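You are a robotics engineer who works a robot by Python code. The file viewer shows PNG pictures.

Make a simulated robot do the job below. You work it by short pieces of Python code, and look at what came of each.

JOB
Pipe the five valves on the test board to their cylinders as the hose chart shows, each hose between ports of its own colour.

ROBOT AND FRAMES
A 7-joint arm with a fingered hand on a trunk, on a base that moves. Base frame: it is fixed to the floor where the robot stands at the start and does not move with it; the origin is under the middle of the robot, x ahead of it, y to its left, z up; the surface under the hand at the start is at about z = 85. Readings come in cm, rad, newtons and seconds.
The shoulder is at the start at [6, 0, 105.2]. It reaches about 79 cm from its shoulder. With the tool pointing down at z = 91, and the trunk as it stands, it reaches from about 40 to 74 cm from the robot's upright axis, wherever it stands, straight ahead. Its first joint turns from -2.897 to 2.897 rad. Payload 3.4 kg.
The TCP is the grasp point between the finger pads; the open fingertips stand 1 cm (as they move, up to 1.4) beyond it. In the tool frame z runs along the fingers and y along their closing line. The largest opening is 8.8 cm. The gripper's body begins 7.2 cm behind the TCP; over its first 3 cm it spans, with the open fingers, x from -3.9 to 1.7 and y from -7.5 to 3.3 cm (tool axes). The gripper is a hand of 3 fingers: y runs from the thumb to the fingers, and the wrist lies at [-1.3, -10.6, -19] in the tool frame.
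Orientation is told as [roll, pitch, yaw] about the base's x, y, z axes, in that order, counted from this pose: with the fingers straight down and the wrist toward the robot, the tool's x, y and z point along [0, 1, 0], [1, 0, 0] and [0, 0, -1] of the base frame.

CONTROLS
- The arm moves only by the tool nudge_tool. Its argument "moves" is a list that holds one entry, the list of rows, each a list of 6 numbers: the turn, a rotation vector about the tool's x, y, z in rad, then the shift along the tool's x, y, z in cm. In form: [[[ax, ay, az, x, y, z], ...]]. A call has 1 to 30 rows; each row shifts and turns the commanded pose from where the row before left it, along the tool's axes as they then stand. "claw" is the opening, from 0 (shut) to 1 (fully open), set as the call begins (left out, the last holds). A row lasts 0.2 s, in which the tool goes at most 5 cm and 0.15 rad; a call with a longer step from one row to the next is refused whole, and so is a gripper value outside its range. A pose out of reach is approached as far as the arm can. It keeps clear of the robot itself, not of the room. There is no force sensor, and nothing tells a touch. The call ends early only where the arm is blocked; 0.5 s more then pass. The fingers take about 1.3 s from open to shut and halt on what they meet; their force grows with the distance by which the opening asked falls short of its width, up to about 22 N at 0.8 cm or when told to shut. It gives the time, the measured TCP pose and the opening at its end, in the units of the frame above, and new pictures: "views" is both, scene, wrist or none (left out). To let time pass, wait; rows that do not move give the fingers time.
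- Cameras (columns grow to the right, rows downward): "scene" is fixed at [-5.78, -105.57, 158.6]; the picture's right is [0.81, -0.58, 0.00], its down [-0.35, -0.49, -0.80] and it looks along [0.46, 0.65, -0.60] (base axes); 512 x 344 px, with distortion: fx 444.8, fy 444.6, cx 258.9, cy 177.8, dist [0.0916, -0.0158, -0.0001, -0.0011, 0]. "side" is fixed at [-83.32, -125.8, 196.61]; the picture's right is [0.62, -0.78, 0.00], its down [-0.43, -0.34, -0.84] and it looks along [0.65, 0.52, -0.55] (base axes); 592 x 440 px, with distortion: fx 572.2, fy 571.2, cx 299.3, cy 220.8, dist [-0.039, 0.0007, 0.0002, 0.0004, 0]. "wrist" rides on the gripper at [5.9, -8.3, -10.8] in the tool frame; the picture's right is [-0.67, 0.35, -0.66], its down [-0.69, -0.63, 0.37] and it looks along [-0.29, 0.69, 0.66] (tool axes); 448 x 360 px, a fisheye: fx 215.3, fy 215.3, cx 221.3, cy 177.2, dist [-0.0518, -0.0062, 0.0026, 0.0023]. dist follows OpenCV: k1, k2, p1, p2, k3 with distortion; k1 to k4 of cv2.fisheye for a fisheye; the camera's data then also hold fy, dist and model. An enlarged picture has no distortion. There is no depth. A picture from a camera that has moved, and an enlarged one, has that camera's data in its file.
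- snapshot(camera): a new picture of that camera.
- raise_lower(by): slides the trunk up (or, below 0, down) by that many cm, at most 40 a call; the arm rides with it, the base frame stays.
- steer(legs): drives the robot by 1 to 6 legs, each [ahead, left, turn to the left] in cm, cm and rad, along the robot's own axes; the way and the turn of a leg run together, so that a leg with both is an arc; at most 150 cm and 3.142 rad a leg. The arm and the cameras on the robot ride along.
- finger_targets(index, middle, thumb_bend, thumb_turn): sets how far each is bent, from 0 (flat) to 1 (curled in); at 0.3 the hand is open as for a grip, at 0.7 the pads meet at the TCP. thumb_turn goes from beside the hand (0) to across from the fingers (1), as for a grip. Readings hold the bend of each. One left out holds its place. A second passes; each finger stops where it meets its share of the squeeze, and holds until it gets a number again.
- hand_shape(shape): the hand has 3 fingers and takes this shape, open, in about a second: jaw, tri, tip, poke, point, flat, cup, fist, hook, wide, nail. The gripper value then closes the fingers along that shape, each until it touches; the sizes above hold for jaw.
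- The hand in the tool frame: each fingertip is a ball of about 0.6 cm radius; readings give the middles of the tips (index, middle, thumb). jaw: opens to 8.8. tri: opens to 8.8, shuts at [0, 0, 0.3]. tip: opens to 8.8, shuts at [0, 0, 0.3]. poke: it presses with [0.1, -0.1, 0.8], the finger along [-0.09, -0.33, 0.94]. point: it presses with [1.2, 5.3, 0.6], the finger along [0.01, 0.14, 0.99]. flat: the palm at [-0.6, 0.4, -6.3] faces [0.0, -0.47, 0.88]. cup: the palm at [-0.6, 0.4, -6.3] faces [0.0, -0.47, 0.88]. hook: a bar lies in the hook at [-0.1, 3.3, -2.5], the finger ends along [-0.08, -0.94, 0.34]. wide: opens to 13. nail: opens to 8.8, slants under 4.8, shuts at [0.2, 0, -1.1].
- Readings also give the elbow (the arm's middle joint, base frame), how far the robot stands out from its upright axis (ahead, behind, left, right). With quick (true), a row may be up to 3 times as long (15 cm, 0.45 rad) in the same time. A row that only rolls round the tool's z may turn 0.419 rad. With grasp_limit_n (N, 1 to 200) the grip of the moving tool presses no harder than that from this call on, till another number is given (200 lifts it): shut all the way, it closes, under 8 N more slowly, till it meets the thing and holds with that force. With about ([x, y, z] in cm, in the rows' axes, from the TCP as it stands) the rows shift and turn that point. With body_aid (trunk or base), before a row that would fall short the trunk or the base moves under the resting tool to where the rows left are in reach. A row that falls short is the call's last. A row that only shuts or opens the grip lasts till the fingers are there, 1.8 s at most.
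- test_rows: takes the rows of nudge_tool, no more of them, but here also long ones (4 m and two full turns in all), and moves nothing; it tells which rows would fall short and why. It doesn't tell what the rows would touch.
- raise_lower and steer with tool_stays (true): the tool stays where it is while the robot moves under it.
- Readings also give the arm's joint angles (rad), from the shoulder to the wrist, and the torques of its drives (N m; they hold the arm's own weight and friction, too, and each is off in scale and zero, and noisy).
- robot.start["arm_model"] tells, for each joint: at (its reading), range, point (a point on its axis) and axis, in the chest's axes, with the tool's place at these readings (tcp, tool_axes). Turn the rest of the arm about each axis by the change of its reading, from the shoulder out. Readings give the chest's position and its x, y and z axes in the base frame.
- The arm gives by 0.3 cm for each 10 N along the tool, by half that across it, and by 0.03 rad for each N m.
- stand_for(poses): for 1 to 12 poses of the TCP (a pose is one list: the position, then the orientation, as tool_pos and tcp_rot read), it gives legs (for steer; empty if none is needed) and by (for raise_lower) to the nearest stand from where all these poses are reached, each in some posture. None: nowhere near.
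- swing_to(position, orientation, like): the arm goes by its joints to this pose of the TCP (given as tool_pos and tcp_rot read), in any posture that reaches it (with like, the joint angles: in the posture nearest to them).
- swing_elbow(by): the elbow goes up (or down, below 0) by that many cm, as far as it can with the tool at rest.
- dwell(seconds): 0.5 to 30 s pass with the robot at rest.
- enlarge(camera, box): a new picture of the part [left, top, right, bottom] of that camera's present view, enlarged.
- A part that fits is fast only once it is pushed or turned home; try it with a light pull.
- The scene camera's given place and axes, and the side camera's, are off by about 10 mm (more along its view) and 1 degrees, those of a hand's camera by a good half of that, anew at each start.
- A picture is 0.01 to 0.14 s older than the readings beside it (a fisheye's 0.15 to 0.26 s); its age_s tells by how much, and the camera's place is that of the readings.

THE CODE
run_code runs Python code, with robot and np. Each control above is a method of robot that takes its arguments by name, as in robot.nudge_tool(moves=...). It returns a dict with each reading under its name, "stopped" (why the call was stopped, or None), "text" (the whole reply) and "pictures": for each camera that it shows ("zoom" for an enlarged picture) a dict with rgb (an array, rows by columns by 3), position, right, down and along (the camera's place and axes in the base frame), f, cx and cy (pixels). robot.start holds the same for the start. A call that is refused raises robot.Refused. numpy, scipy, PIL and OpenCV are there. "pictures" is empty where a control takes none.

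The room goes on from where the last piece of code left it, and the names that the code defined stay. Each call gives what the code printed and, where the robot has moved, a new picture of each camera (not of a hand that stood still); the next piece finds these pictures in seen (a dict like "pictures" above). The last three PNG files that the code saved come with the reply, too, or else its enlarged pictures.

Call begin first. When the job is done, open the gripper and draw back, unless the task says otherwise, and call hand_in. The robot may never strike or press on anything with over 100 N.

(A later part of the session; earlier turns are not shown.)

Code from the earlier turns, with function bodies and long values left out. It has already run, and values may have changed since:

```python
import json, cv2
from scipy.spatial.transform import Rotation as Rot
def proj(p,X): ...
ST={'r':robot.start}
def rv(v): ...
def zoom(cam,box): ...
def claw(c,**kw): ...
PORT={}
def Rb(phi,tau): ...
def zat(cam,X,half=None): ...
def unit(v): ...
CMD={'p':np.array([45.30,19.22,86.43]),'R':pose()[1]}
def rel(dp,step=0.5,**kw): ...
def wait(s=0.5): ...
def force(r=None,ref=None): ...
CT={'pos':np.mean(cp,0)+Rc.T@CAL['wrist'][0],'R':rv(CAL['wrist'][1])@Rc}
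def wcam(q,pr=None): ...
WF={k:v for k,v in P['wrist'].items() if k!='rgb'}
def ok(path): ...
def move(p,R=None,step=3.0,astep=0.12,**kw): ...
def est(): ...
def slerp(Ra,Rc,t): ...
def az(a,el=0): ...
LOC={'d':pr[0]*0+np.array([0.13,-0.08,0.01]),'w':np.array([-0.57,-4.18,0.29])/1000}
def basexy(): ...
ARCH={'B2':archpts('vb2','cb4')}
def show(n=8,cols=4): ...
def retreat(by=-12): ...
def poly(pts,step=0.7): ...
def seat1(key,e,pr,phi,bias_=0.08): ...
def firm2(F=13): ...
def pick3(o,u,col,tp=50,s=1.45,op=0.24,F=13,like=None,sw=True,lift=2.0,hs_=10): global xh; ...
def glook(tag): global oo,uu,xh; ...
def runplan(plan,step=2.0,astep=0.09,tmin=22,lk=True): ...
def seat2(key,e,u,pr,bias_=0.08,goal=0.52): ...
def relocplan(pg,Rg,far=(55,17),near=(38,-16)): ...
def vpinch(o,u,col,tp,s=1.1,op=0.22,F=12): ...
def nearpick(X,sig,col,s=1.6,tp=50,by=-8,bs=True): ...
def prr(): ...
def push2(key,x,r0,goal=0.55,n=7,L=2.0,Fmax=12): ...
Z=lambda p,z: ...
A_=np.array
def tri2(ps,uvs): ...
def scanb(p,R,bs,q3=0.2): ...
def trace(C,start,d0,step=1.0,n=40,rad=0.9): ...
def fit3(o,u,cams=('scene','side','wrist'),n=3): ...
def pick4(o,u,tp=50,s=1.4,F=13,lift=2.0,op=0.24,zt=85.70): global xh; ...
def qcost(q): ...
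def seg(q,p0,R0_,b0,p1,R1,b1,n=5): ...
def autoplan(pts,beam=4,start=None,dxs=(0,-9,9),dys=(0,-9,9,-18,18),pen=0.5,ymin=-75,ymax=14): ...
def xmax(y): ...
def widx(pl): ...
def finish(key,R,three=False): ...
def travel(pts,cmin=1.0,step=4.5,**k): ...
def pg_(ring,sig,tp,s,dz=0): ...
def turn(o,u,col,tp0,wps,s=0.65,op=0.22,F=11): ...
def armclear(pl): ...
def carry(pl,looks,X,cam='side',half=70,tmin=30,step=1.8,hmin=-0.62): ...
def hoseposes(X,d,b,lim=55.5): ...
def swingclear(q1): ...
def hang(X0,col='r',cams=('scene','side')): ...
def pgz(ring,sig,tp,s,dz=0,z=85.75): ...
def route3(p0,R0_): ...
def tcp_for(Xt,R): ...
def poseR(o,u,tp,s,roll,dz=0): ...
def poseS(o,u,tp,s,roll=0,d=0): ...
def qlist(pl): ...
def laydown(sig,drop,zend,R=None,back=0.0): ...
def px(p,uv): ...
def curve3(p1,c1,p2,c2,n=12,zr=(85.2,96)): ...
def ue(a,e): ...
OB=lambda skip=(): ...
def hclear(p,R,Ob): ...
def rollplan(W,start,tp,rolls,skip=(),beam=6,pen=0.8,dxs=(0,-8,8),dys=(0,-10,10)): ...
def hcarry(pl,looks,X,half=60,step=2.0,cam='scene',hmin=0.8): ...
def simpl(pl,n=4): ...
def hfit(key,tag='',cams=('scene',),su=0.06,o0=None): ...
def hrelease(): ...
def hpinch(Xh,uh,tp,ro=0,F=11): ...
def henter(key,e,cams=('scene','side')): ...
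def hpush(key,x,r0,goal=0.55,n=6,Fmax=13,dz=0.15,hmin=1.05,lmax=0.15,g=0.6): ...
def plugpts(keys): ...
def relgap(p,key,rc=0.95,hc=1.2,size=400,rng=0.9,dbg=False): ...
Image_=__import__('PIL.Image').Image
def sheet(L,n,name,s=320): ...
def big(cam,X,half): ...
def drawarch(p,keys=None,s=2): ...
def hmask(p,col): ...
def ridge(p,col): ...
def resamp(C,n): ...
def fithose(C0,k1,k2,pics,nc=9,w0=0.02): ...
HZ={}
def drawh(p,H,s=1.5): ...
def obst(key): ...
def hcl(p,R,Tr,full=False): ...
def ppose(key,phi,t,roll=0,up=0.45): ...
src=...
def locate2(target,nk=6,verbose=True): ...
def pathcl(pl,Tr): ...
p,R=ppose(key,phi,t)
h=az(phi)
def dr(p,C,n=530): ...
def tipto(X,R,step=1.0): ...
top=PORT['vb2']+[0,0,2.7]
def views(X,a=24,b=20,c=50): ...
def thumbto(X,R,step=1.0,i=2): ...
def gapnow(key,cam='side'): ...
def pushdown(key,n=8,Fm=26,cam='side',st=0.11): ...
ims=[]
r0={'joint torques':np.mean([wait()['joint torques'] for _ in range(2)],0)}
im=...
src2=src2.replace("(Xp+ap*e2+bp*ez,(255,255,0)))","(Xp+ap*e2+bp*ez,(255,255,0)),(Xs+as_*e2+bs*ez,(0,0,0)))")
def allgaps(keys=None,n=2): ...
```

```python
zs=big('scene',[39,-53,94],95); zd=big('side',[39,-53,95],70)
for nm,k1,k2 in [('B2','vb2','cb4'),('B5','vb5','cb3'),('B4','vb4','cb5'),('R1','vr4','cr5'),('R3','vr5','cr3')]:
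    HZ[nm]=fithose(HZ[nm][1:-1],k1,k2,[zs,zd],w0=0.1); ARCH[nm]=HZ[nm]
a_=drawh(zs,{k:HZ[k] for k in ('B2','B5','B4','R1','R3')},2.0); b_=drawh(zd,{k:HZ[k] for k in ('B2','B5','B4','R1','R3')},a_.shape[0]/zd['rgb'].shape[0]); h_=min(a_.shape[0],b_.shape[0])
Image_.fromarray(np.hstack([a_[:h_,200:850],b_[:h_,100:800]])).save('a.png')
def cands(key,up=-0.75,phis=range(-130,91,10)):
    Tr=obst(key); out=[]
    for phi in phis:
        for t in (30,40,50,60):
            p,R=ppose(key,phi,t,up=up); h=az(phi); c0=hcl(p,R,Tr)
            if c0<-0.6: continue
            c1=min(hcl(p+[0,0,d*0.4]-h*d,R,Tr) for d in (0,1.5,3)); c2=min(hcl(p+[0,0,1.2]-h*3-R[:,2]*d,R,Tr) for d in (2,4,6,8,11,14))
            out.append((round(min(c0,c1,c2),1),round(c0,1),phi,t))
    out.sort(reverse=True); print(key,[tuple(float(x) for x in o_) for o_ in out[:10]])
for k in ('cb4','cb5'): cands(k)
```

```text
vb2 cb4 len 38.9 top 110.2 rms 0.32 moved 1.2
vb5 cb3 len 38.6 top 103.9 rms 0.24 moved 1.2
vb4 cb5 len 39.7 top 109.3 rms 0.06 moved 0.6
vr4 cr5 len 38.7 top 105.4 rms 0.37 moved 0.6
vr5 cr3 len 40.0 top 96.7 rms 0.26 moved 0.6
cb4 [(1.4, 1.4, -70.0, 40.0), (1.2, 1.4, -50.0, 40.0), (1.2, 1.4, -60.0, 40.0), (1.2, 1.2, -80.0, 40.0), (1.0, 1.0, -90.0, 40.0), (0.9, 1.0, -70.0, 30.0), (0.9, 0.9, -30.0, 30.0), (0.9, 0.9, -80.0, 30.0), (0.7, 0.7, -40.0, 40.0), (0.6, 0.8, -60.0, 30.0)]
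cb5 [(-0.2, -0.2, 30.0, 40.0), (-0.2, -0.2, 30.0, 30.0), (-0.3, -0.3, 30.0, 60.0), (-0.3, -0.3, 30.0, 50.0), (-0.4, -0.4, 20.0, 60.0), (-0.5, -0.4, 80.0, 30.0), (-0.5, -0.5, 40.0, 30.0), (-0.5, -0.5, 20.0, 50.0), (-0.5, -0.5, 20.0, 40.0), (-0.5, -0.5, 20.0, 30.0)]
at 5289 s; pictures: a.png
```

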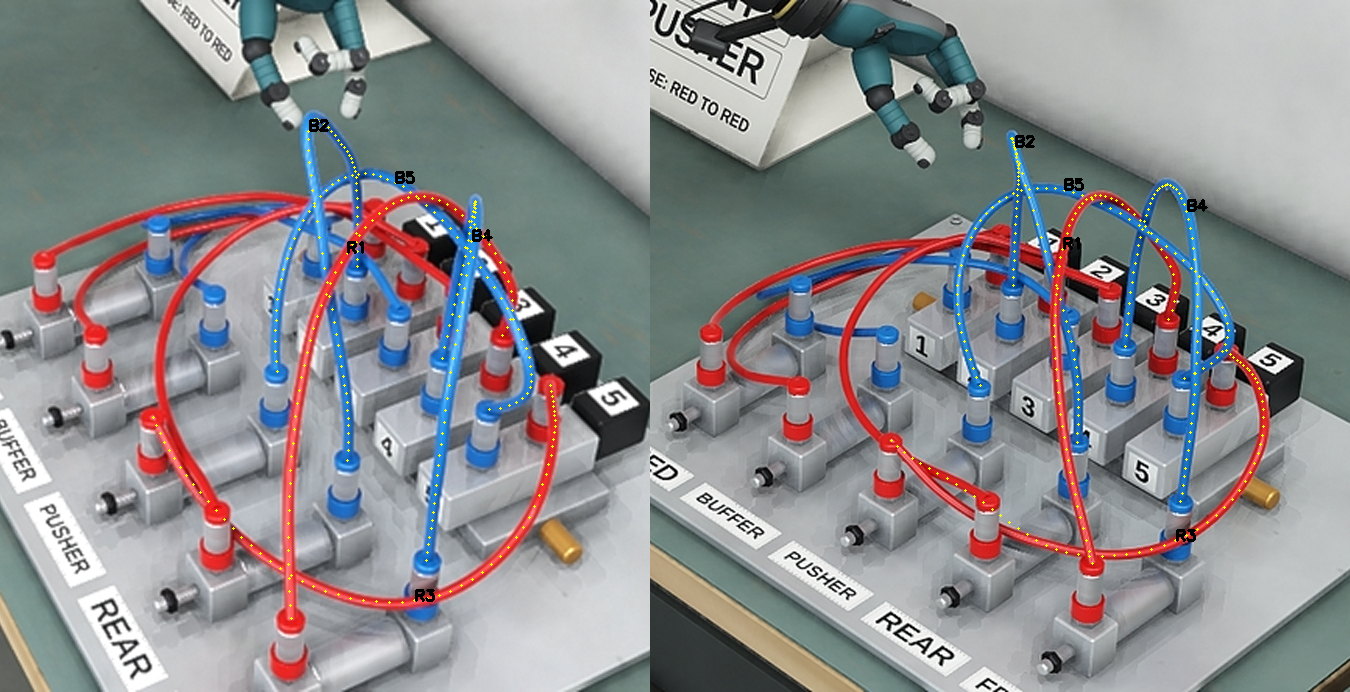

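```python
def wgaps(keys):
    pr=(est()[0]+LOC['d'],rv(LOC['w'])@est()[1]); wf=wcam(WF,pr); print('cam',wf['position'].round(1))
    for k in keys:
        u_=proj(wf,PORT[k]+[0,0,0.8]); hf=int(np.clip(3.2*215/np.linalg.norm(PORT[k]-wf['position']),32,60))
        if not(15<u_[0]<433 and 15<u_[1]<345): print(k,'not in view'); continue
        c=np.clip(u_,hf,[448-hf,360-hf]); z=wcam(zoom('wrist',[c[0]-hf,c[1]-hf,c[0]+hf,c[1]+hf]),pr)
        g,im=relgap2(z,k,rng=0.35,dbg=True); ims.append(im); r=relgap2.r
        print(k,'shoulder %+.2f ring %+.2f lat %+.2f (%.2f %.2f %.2f)'%(relgap2.sh[0],g,r['lat'],relgap2.sh[1],r['sc'],r['sp']))
ims=[]; wgaps(['vb1','vr1','vr2','cb2'])
pn=CMD['p']+[5,2,-1]; Tr=obst('cb1'); print(pathcl([(pn,CMD['R'])],Tr), ok([(pn,CMD['R'])]))
move(pn,step=2.5); wait(); wgaps(['vb1','vr1','vr2','vb2']); show()
```

```text
cam [ 43.6 -28.3 104.8]
vb1 shoulder -0.10 ring -0.06 lat -0.07 (0.22 0.26 0.29)
vr1 shoulder -0.26 ring -0.25 lat +0.19 (0.17 0.10 0.40)
vr2 shoulder -0.04 ring -0.05 lat -0.07 (0.14 0.27 0.27)
cb2 shoulder -0.17 ring -0.47 lat +0.00 (0.07 0.24 0.31)
[(4.5, 12)] True
cam [ 48.6 -26.3 103.7]
vb1 shoulder -0.10 ring -0.05 lat -0.11 (0.34 0.25 0.24)
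vr1 shoulder -0.09 ring -0.08 lat -0.01 (0.20 0.14 0.40)
vr2 shoulder -0.10 ring -0.06 lat -0.11 (0.12 0.18 0.30)
vb2 shoulder +0.09 ring -0.28 lat -0.20 (0.04 0.06 0.18)
at 5291 s; pictures: scene, wrist, side, a.png
```

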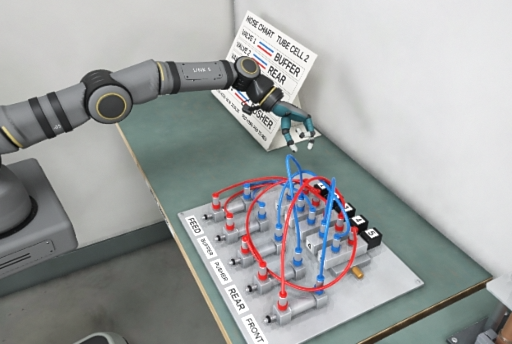

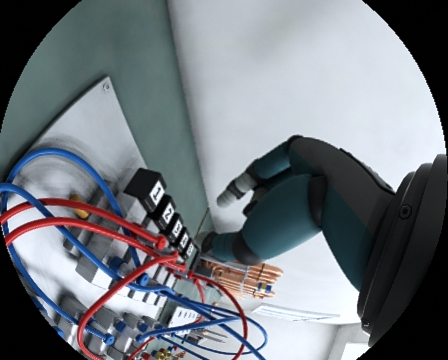

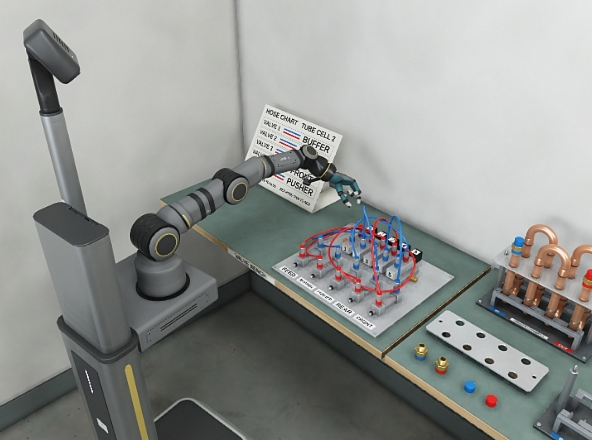

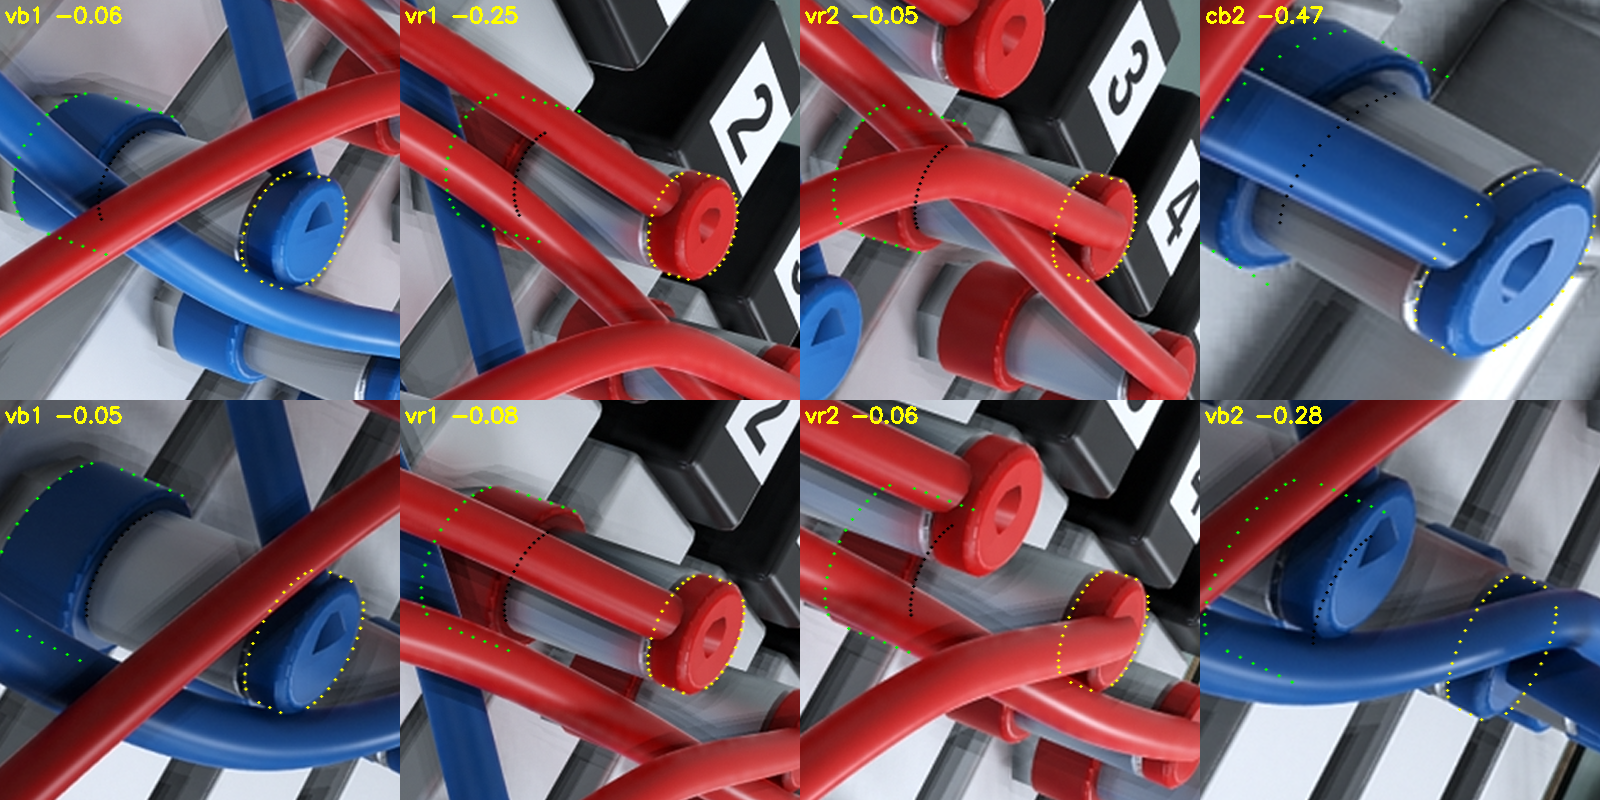

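```python
key='cb4'; phi,t=-72,40; p,R=ppose(key,phi,t,up=-0.75); h=az(phi); Tr=obst(key); top=PORT[key]+[0,0,2.7]; y_=R[:,1]
pa=p+[0,0,1.2]-3*h
pts=[(A_([42,-35,107.]),Rb(-105,45)),(A_([33,-42,106.]),Rb(-90,42)),(pa-10*R[:,2],R),(pa-4*R[:,2],R),(pa,R),(p,R)]
pl=autoplan(pts); qlist(pl); print(pathcl(pl,Tr)); armclear(pl)
```

```text
plan cost 1.0 q [-0.2   0.71 -0.1   1.8  -2.08  0.54  1.44] [0, (-16.1, -36.8), 2, (-25.1, -54.8), 4, 5, 6, 7]
[-16. -19.] [ 42. -35. 107.] [-0.03  0.52 -0.06  1.52 -1.13  0.83  0.65] 0.0 0.0
[-16. -37.] [ 42. -35. 107.] [-0.33  0.63  0.05  1.34 -1.08  1.2   0.79] 0.0 0.0
[-16. -37.] [ 33. -42. 106.] [-0.27  0.14 -0.02  2.1  -1.38  0.82  0.94] 0.0 0.0
[-25. -55.] [ 33. -42. 106.] [-0.49  0.69  0.13  1.3  -1.19  1.21  0.77] 0.0 0.0
[-25. -55.] [ 32. -50. 100.] [-0.38  0.48  0.01  1.86 -1.61  0.71  1.05] 0.0 0.0
[-25. -55.] [ 34. -54.  96.] [-0.31  0.58 -0.05  1.86 -1.82  0.62  1.24] 0.0 0.0
[-25. -55.] [ 35. -57.  94.] [-0.26  0.66 -0.08  1.84 -1.97  0.58  1.37] 0.0 0.0
[-25. -55.] [ 36. -60.  93.] [-0.2   0.71 -0.1   1.81 -2.08  0.54  1.44] 0.0 0.0
[(5.6, 13), (10.3, 12), (6.1, 13), (2.4, 12), (1.6, 8), (1.4, 15)]
forearm clear (8.9, 7)
at 5291 s; pictures: none, as the robot has not moved
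```

```python
claw(0.25); print(runplan(pl[:6],step=3,astep=0.1,lk=False)); wait(); ims=[]
print(np.round(ST['r']['joint angles'],2),basexy())
pr=locate2('cb4'); views(top+[0,2,3],45,36,70); wgaps(['cb4','cb5','cr4']); show()
```

```text
base [-16.18, -37.01, -0.013] None
base [-24.97, -54.72, -0.012] None
True
[-0.33  0.58 -0.07  1.87 -1.83  0.61  1.25] [-24.95 -54.71]
  locate2 ['cb4', 'cb5', 'cb3', 'cr4', 'vb5', 'vb4'] d [ 0.13  0.03 -0.05] res 0.3
cam [ 22.2 -45.3  98.9]
cb4 shoulder -0.05 ring -0.01 lat -0.03 (0.42 0.43 0.35)
cb5 shoulder -0.07 ring -0.04 lat -0.01 (0.41 0.37 0.30)
cr4 shoulder -0.11 ring -0.09 lat -0.04 (0.38 0.41 0.32)
at 5307 s; pictures: scene, wrist, side, a.png
```

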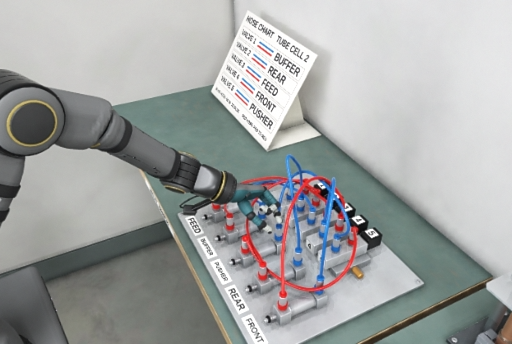

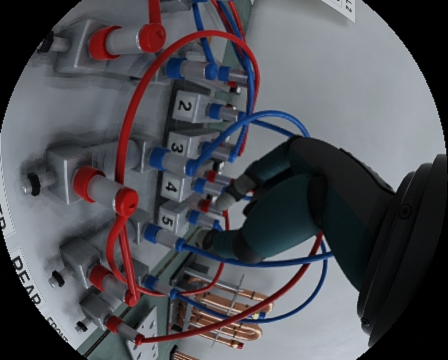

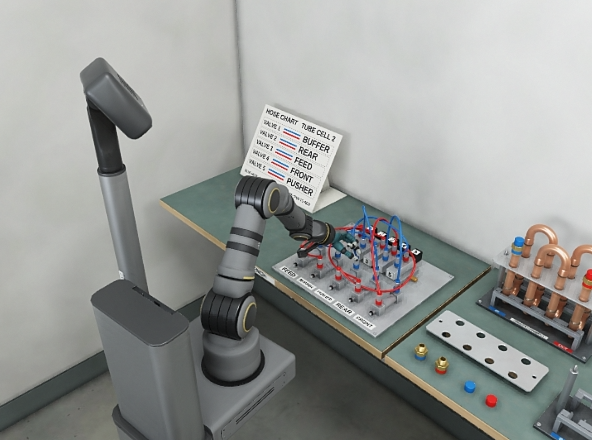

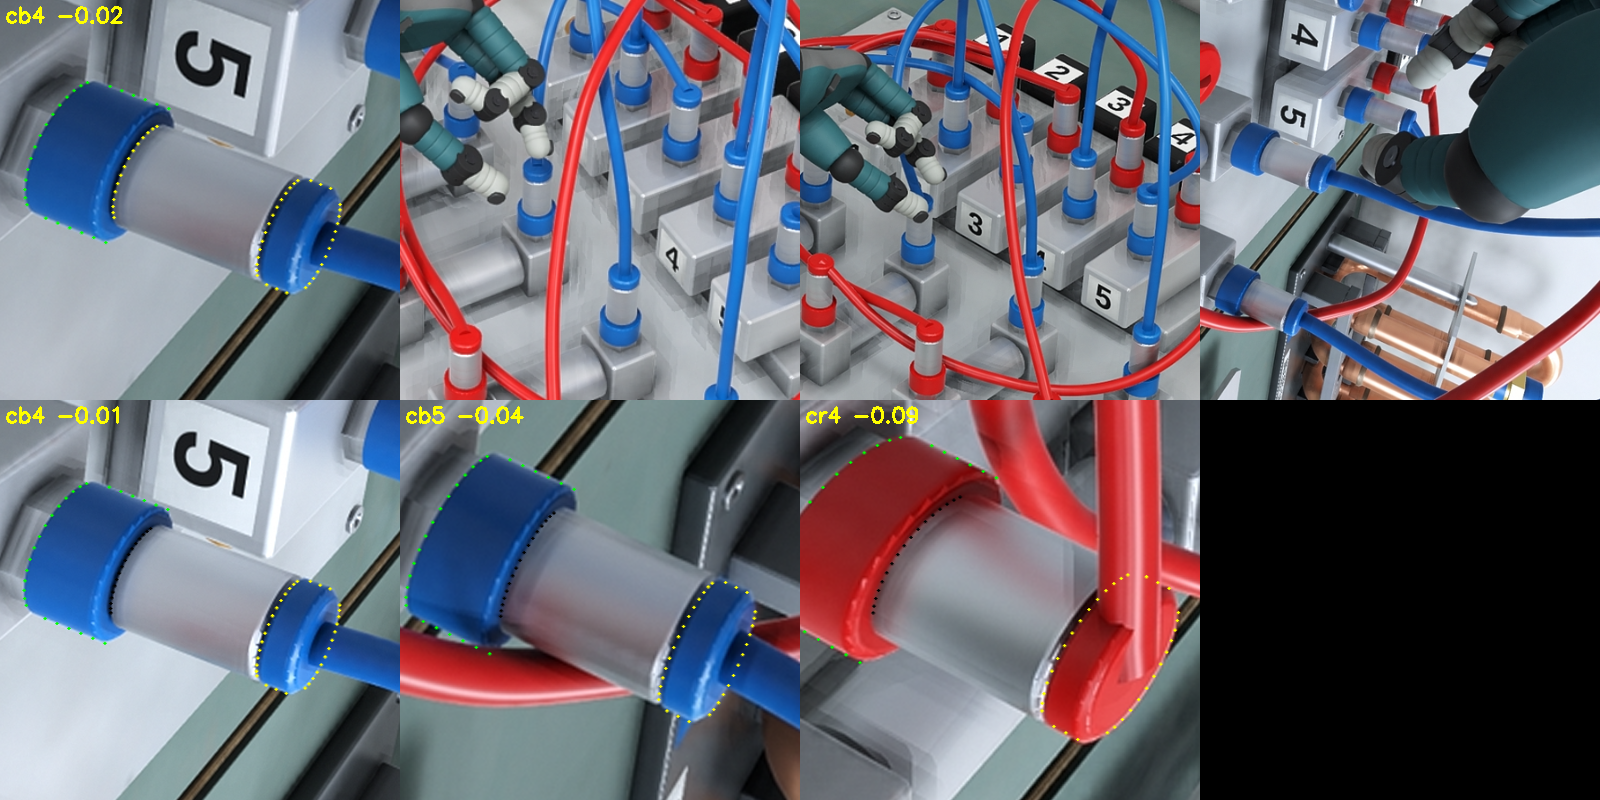

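```python
ims=[]; tipto(top+[0,0,0.45]-3*h,R,1.2); wait(); pr=locate2('cb4'); ims=[]
tipto(top+[0,0,-0.75]+0.05*h,R,0.7); wait(); pr=locate2('cb4'); tipto(top+[0,0,-0.75]+0.05*h,R,0.3); wait()
claw(0.0,grasp_limit_n=6); wait(); print(ST['r']['fingertips'],ST['r']['width'])
views(top+[0,0,-0.5],20,16,40); show()
```

```text
locate2 ['cb4', 'cb3', 'cr4', 'vb5', 'vb4', 'cr3'] d [ 0.1   0.09 -0.05] res 0.6
  locate2 ['cb4', 'cr4', 'vb4', 'cr3'] d [ 0.11  0.13 -0.08] res 0.4
[[0.09, 0.89, 0.29], [-0.64, -0.26, -4.76], [-0.04, -1.26, 0.22]] 1.02
at 5313 s; pictures: scene, wrist, side, a.png
```

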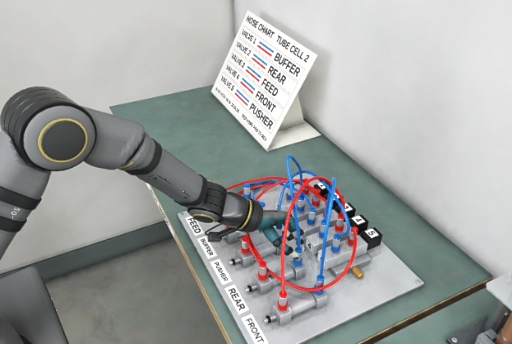

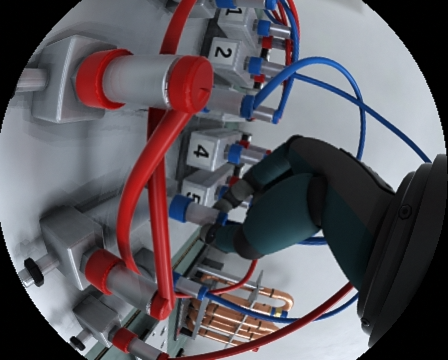

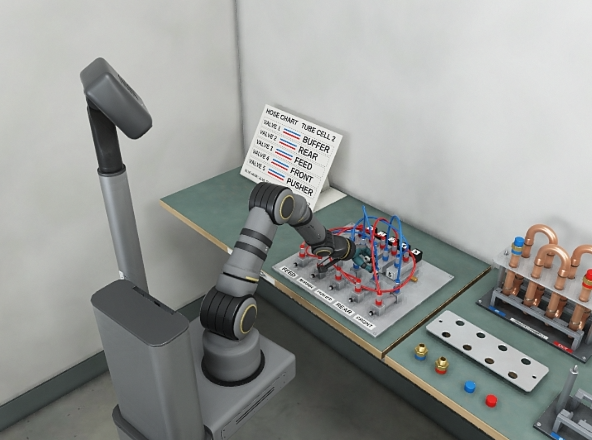

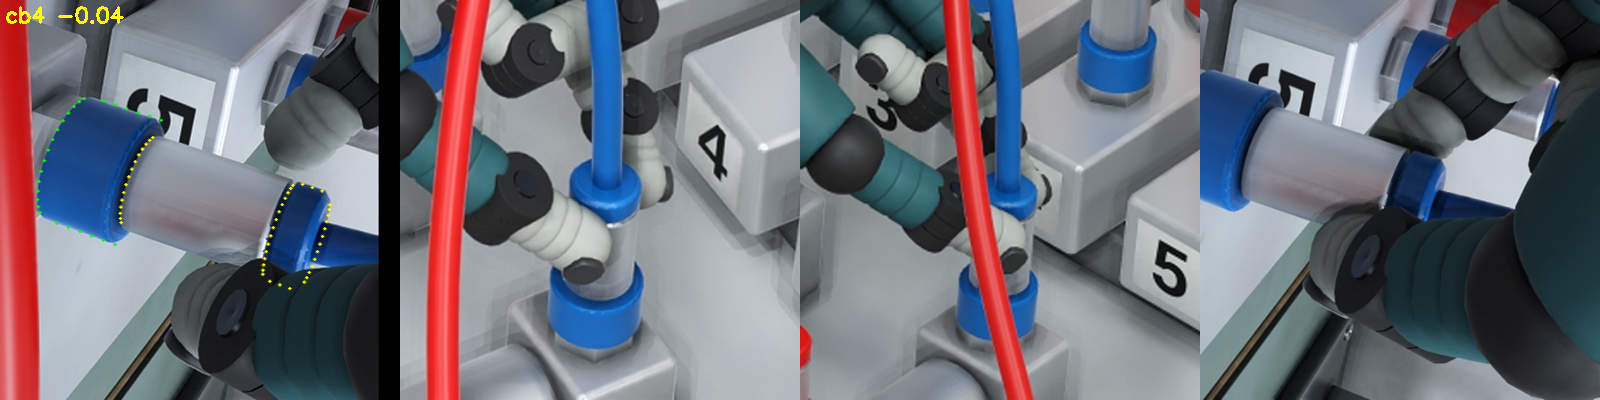

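```python
claw(0.0,grasp_limit_n=22); wait(); ims=[]
def wg(key):
    pr=(est()[0]+LOC['d'],rv(LOC['w'])@est()[1]); wf=wcam(WF,pr); u_=proj(wf,PORT[key]+[0,0,0.8]); hf=46
    c=np.clip(u_,hf,[448-hf,360-hf]); z=wcam(zoom('wrist',[c[0]-hf,c[1]-hf,c[0]+hf,c[1]+hf]),pr); g,im=relgap2(z,key,rng=0.6,dbg=True); return relgap2.sh[0],g,im
r0={'joint torques':np.mean([wait()['joint torques'] for _ in range(2)],0)}; nz=0
for i in range(10):
    r=rel([0,0,-0.11],step=0.15); nz+=1; F=force(r,r0); s_,g,im=wg('cb4')
    print(i,'F',F.round(1),'sh %.2f ring %.2f lat %.2f'%(s_,g,relgap2.r['lat']),r['fingertips'][2],r['fingertips'][0],r['width'])
    if i%2: ims.append(im)
    if F[2]>18 or (s_<-0.095 and F[2]>10) or r['width']<0.4: break
ims.append(im); views(top+[0,0,-1.0],20,16,40); show()
```

```text
0 F [ 1.  -0.2  0.1] sh -0.04 ring -0.10 lat -0.10 [-0.05, -1.12, 0.28] [0.09, 0.89, 0.29] 0.78
1 F [0.5 0.3 3.2] sh -0.04 ring -0.11 lat -0.09 [-0.05, -1.12, 0.28] [0.09, 0.89, 0.29] 0.78
2 F [0.7 0.8 5.6] sh -0.05 ring -0.11 lat -0.10 [-0.05, -1.07, 0.16] [0.09, 0.89, 0.29] 0.78
3 F [3.  0.1 4.4] sh -0.05 ring -0.12 lat -0.11 [-0.05, -1.07, 0.16] [0.09, 0.89, 0.29] 0.78
4 F [2.7 1.6 7.8] sh -0.05 ring -0.12 lat -0.11 [-0.05, -1.07, 0.16] [0.09, 0.89, 0.29] 0.78
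5 F [3.5 0.1 8.8] sh -0.04 ring -0.10 lat -0.10 [-0.05, -1.07, 0.16] [0.09, 0.89, 0.29] 0.78
6 F [4.4 1.2 9.9] sh -0.03 ring -0.08 lat -0.15 [-0.05, -1.07, 0.16] [0.09, 0.89, 0.29] 0.78
7 F [ 2.7  1.7 12.5] sh -0.03 ring -0.09 lat -0.13 [-0.05, -1.07, 0.16] [0.09, 0.89, 0.29] 0.78
8 F [ 3.4  1.3 14.2] sh -0.04 ring -0.09 lat -0.11 [-0.05, -1.07, 0.16] [0.09, 0.89, 0.29] 0.78
9 F [ 7.2 -1.7 14. ] sh -0.07 ring -0.11 lat -0.09 [-0.05, -1.07, 0.16] [0.09, 0.89, 0.29] 0.78
at 5319 s; pictures: scene, wrist, side, a.png
```

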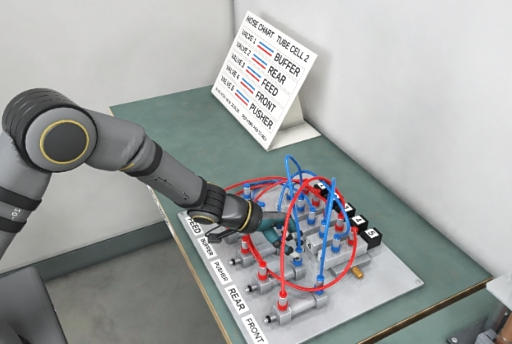

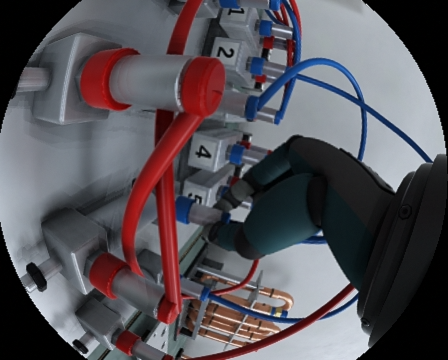

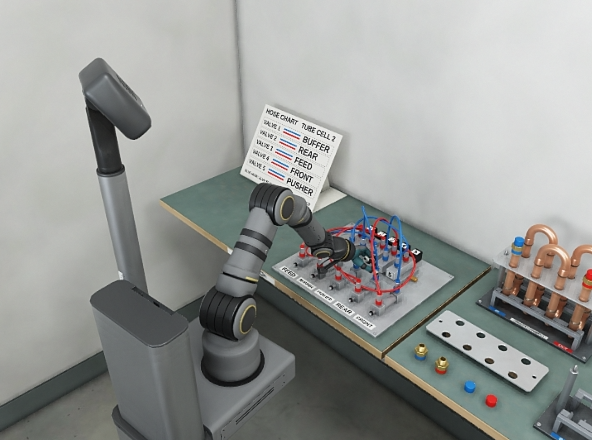

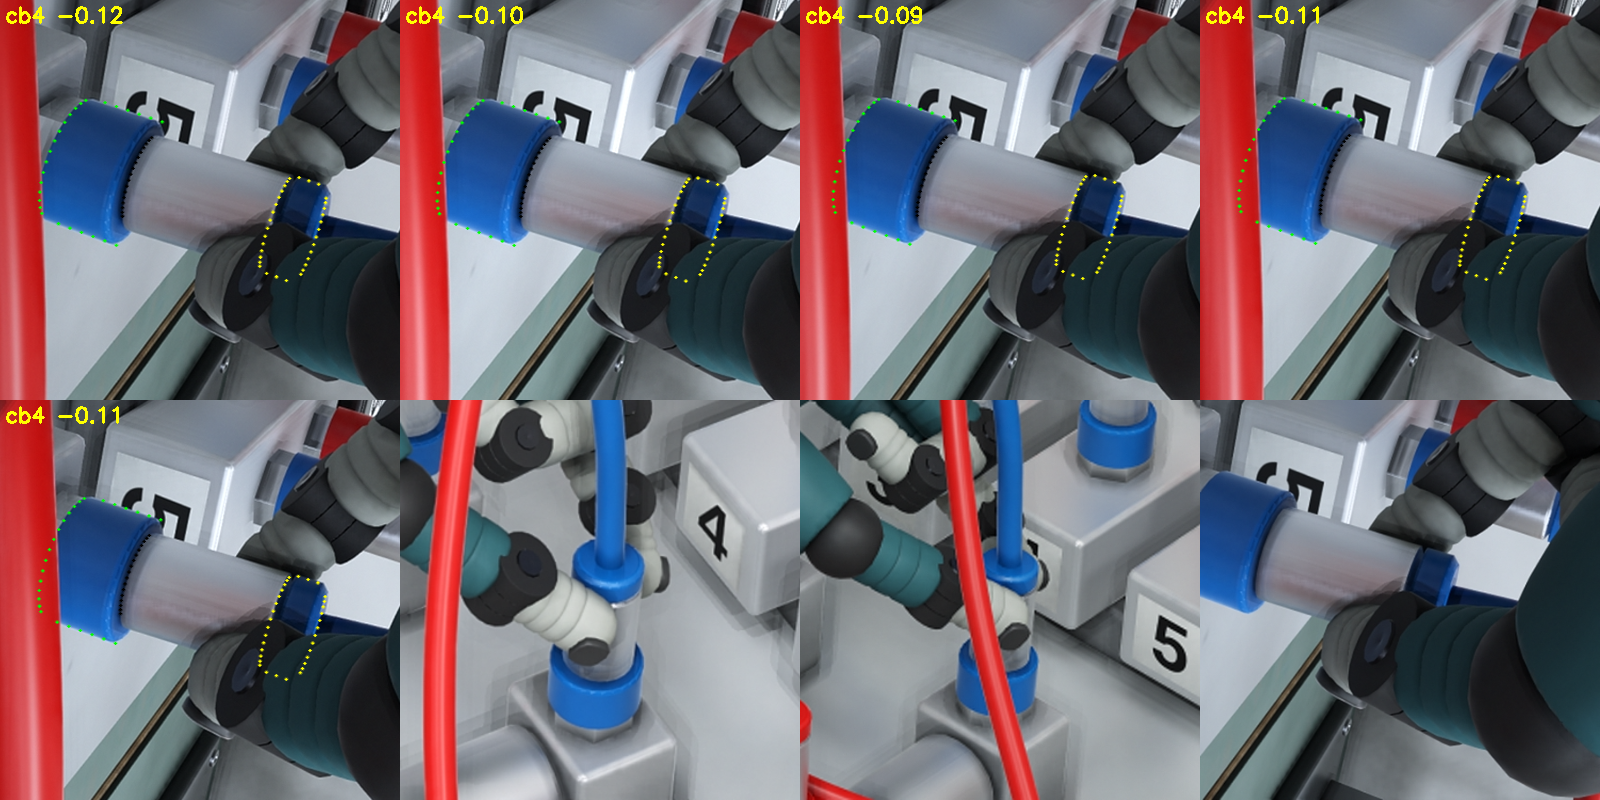

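```python
ims=[]; r=rel(-0.15*y_,step=0.15)
for i in range(4):
    r=rel([0,0,-0.1],step=0.15); nz+=1; F=force(r,r0); s_,g,im=wg('cb4')
    print(i,'F',F.round(1),'sh %.2f ring %.2f lat %.2f'%(s_,g,relgap2.r['lat']),r['fingertips'][2],r['fingertips'][0],r['width']); ims.append(im)
    if F[2]>20 or r['width']<0.45: break
show()
```

```text
0 F [ 8.5 -0.1 14.6] sh -0.10 ring -0.15 lat -0.09 [-0.05, -1.07, 0.16] [0.09, 0.89, 0.29] 0.76
1 F [ 5.4  0.9 17.7] sh -0.10 ring -0.16 lat -0.08 [-0.05, -1.07, 0.16] [0.09, 0.89, 0.29] 0.75
2 F [ 5.9  0.8 17.5] sh -0.11 ring -0.16 lat -0.07 [-0.05, -1.07, 0.16] [0.09, 0.89, 0.29] 0.75
3 F [ 5.   1.2 14.4] sh -0.33 ring -0.38 lat -0.05 [-0.36, -1.06, 0.21] [0.09, 0.89, 0.29] 0.75
at 5322 s; pictures: scene, wrist, side, a.png
```

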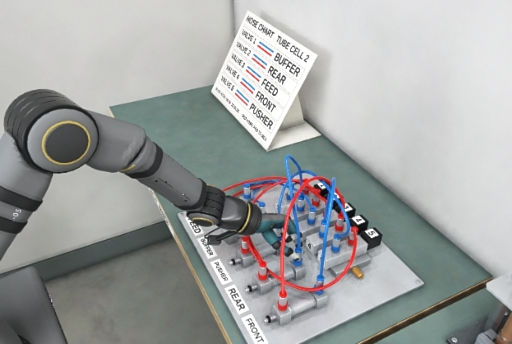

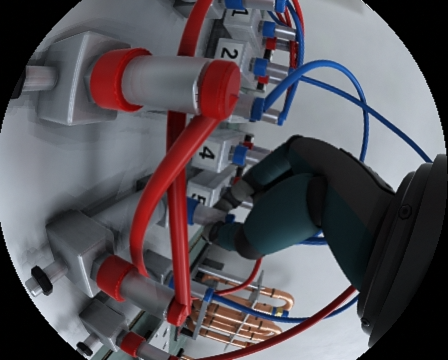

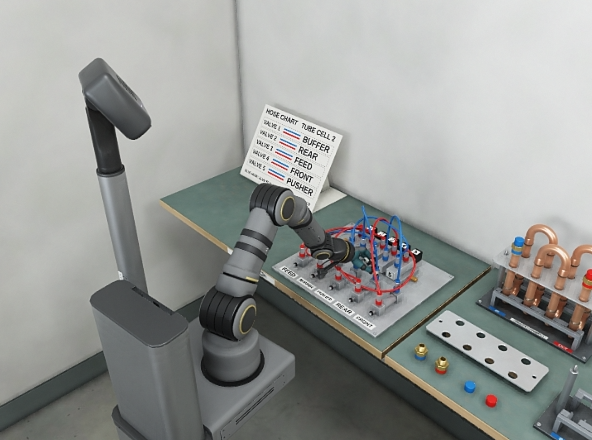

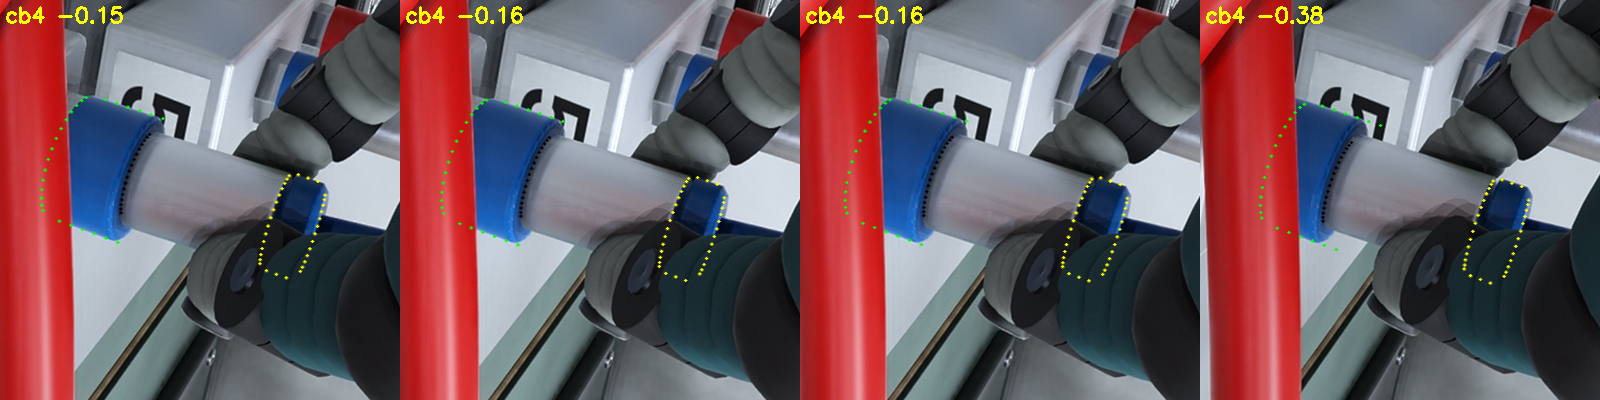

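```python
ims=[]
for i in range(10):
    r=rel([0,0,0.2],step=0.2); F=force(r,r0)
    if F[2]<-5: break
s_,g,im=wg('cb4'); ims.append(im); print(i,F.round(1),'sh %.2f'%s_)
rel([0,0,-0.35],step=0.3); claw(0.26,grasp_limit_n=200); wait()
move(pa,R,step=0.8); move(pa-4*R[:,2],R,step=1.5); wait(); pr=locate2('cb4'); wgaps(['cb4','cb5','cb3','vb4','vb5'])
move(pa-10*R[:,2],R,step=2.5); wait(); show()
```

```text
5 [ 1.1  2.9 -6.5] sh -0.10
  locate2 ['cb4', 'cb5', 'cb3', 'cr4', 'vb5', 'vb4'] d [ 0.22  0.14 -0.  ] res 0.2
cam [ 22.2 -45.2  98.8]
cb4 shoulder -0.08 ring -0.06 lat +0.04 (0.40 0.43 0.34)
cb5 shoulder -0.07 ring -0.04 lat -0.00 (0.41 0.37 0.30)
cb3 shoulder -0.10 ring -0.09 lat -0.01 (0.39 0.44 0.36)
vb4 shoulder -0.08 ring -0.13 lat -0.06 (0.39 0.44 0.14)
vb5 shoulder -0.09 ring -0.09 lat -0.01 (0.36 0.43 0.30)
at 5334 s; pictures: scene, wrist, side, a.png
```

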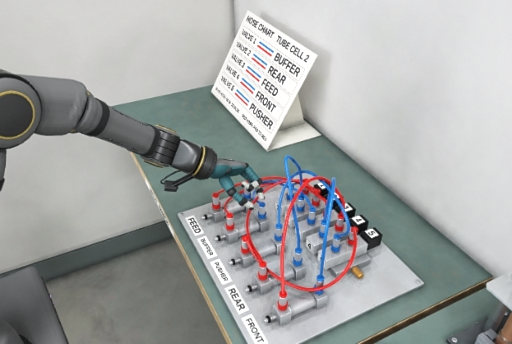

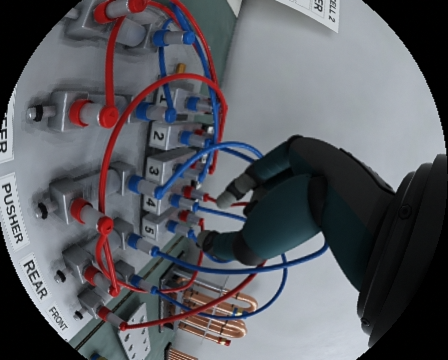

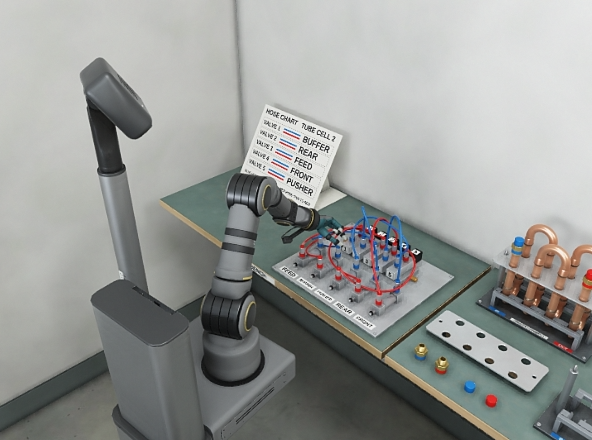

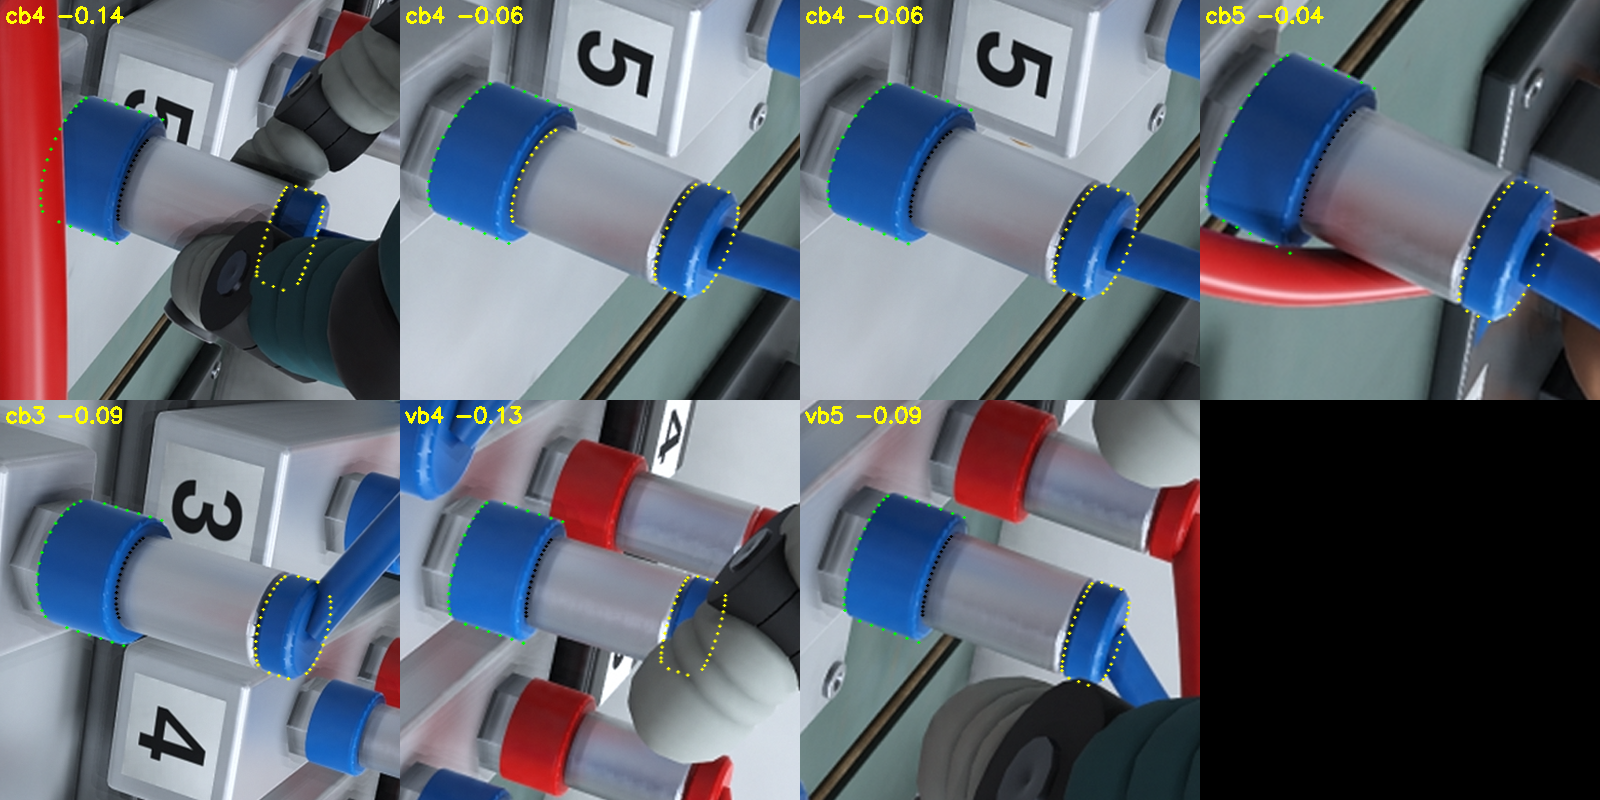

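```python
Tr=obst('cr1')
def camdown(c,look,azm):
    "tool pose that puts the wrist camera at c, looking at look, picture's right toward azimuth azm"
    al=unit(A_(look,float)-c); rt=az(azm); rt=unit(rt-al*(rt@al)); dn=np.cross(al,rt); R_=np.c_[rt,dn,al]@CT['R']; return A_(c,float)-R_@CT['pos'],R_
best=[]
for azm in range(-180,180,20):
    p_,R_=camdown(A_([30,-44,122.]),[40,-48,92],azm); ang=np.linalg.norm(Rot.from_matrix(CMD['R'].T@R_).as_rotvec()); best.append((round(ang,2),azm,p_.round(0).tolist(),round(float(hcl(p_,R_,Tr)),1)))
print(sorted(best)[:5])
azm=sorted(best)[0][1]; p_,R_=camdown(A_([30,-44,122.]),[40,-48,92],azm)
pts=[(CMD['p']+[-2,4,9],CMD['R']),(A_([30,-44,117.]),slerp(CMD['R'],R_,0.5)),(p_,R_)]
pl=autoplan(pts); qlist(pl); print(pathcl(pl,Tr)); armclear(pl)
```

```text
[(np.float64(1.03), -20, [33.0, -48.0, 108.0], 3.8), (np.float64(1.03), 0, [34.0, -49.0, 109.0], 4.6), (np.float64(1.13), 20, [35.0, -48.0, 109.0], 3.6), (np.float64(1.15), -40, [33.0, -48.0, 108.0], 2.9), (np.float64(1.31), 40, [36.0, -48.0, 109.0], 3.2)]
plan cost 0.6 q [-0.14  0.56  0.26  1.18 -0.1   1.34 -0.1 ] [0, (-16.0, -63.7), 2, 3]
[-25. -55.] [ 30. -46. 109.] [-0.42  0.3   0.08  1.8  -1.32  0.84  0.72] 0.0 0.0
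[-16. -64.] [ 30. -46. 109.] [-0.62  0.24  0.22  1.88 -1.25  1.12  0.86] 0.0 0.0
[-16. -64.] [ 30. -44. 117.] [-0.44  0.28  0.26  1.36 -0.56  1.31  0.23] 0.0 0.0
[-16. -64.] [ 33. -48. 108.] [-0.14  0.56  0.26  1.18 -0.1   1.34 -0.1 ] 0.0 0.0
[(6.6, 13), (8.6, 12), (3.8, 16)]
forearm clear (14.7, 3)
at 5334 s; pictures: none, as the robot has not moved
```

```python
p_,R_=camdown(A_([28,-43,125.]),[40,-48,92],-10)
pts=[(CMD['p']+[-2,4,9],CMD['R']),(A_([29,-44,117.]),slerp(CMD['R'],R_,0.5)),(p_,R_)]
pl=autoplan(pts,pen=1.5); qlist(pl); c_=pathcl(pl,Tr); print(c_)
if min(a for a,b in c_)>4:
    print(runplan(pl,step=3.5,astep=0.12,lk=False)); wait()
    pr=(est()[0]+LOC['d'],rv(LOC['w'])@est()[1]); wf=wcam(WF,pr); U=proj(wf,np.array(list(PORT.values()))); print(U.min(0),U.max(0))
    zt=wcam(zoom('wrist',[221-135,177-140,221+135,177+140]),pr)
    im=cv2.resize(zt['rgb'],None,fx=2.4,fy=2.4,interpolation=cv2.INTER_CUBIC)
    for k,v in PORT.items(): q_=proj(zt,v+[0,0,2.7])*2.4; cv2.putText(im,k,(int(q_[0])+8,int(q_[1])+22),0,0.55,(255,255,0),2)
    Image_.fromarray(im).save('a.png')
```

```text
plan cost 1.6 q [-0.21  0.55  0.26  1.1  -0.17  1.47 -0.21] [0, (-16.0, -63.7), 2, 3]
[-25. -55.] [ 30. -46. 109.] [-0.42  0.3   0.08  1.8  -1.32  0.84  0.72] 0.0 0.0
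[-16. -64.] [ 30. -46. 109.] [-0.62  0.24  0.22  1.88 -1.25  1.12  0.86] 0.0 0.0
[-16. -64.] [ 29. -44. 117.] [-0.46  0.25  0.26  1.4  -0.58  1.31  0.17] 0.0 0.0
[-16. -64.] [ 32. -48. 112.] [-0.21  0.55  0.27  1.09 -0.17  1.47 -0.21] 0.0 0.0
[(6.6, 13), (8.7, 12), (6.5, 12)]
base [-15.96, -63.86, -0.011] None
True
[154.85 113.57] [270.14 288.26]
at 5342 s; pictures: scene, wrist, side, a.png
```

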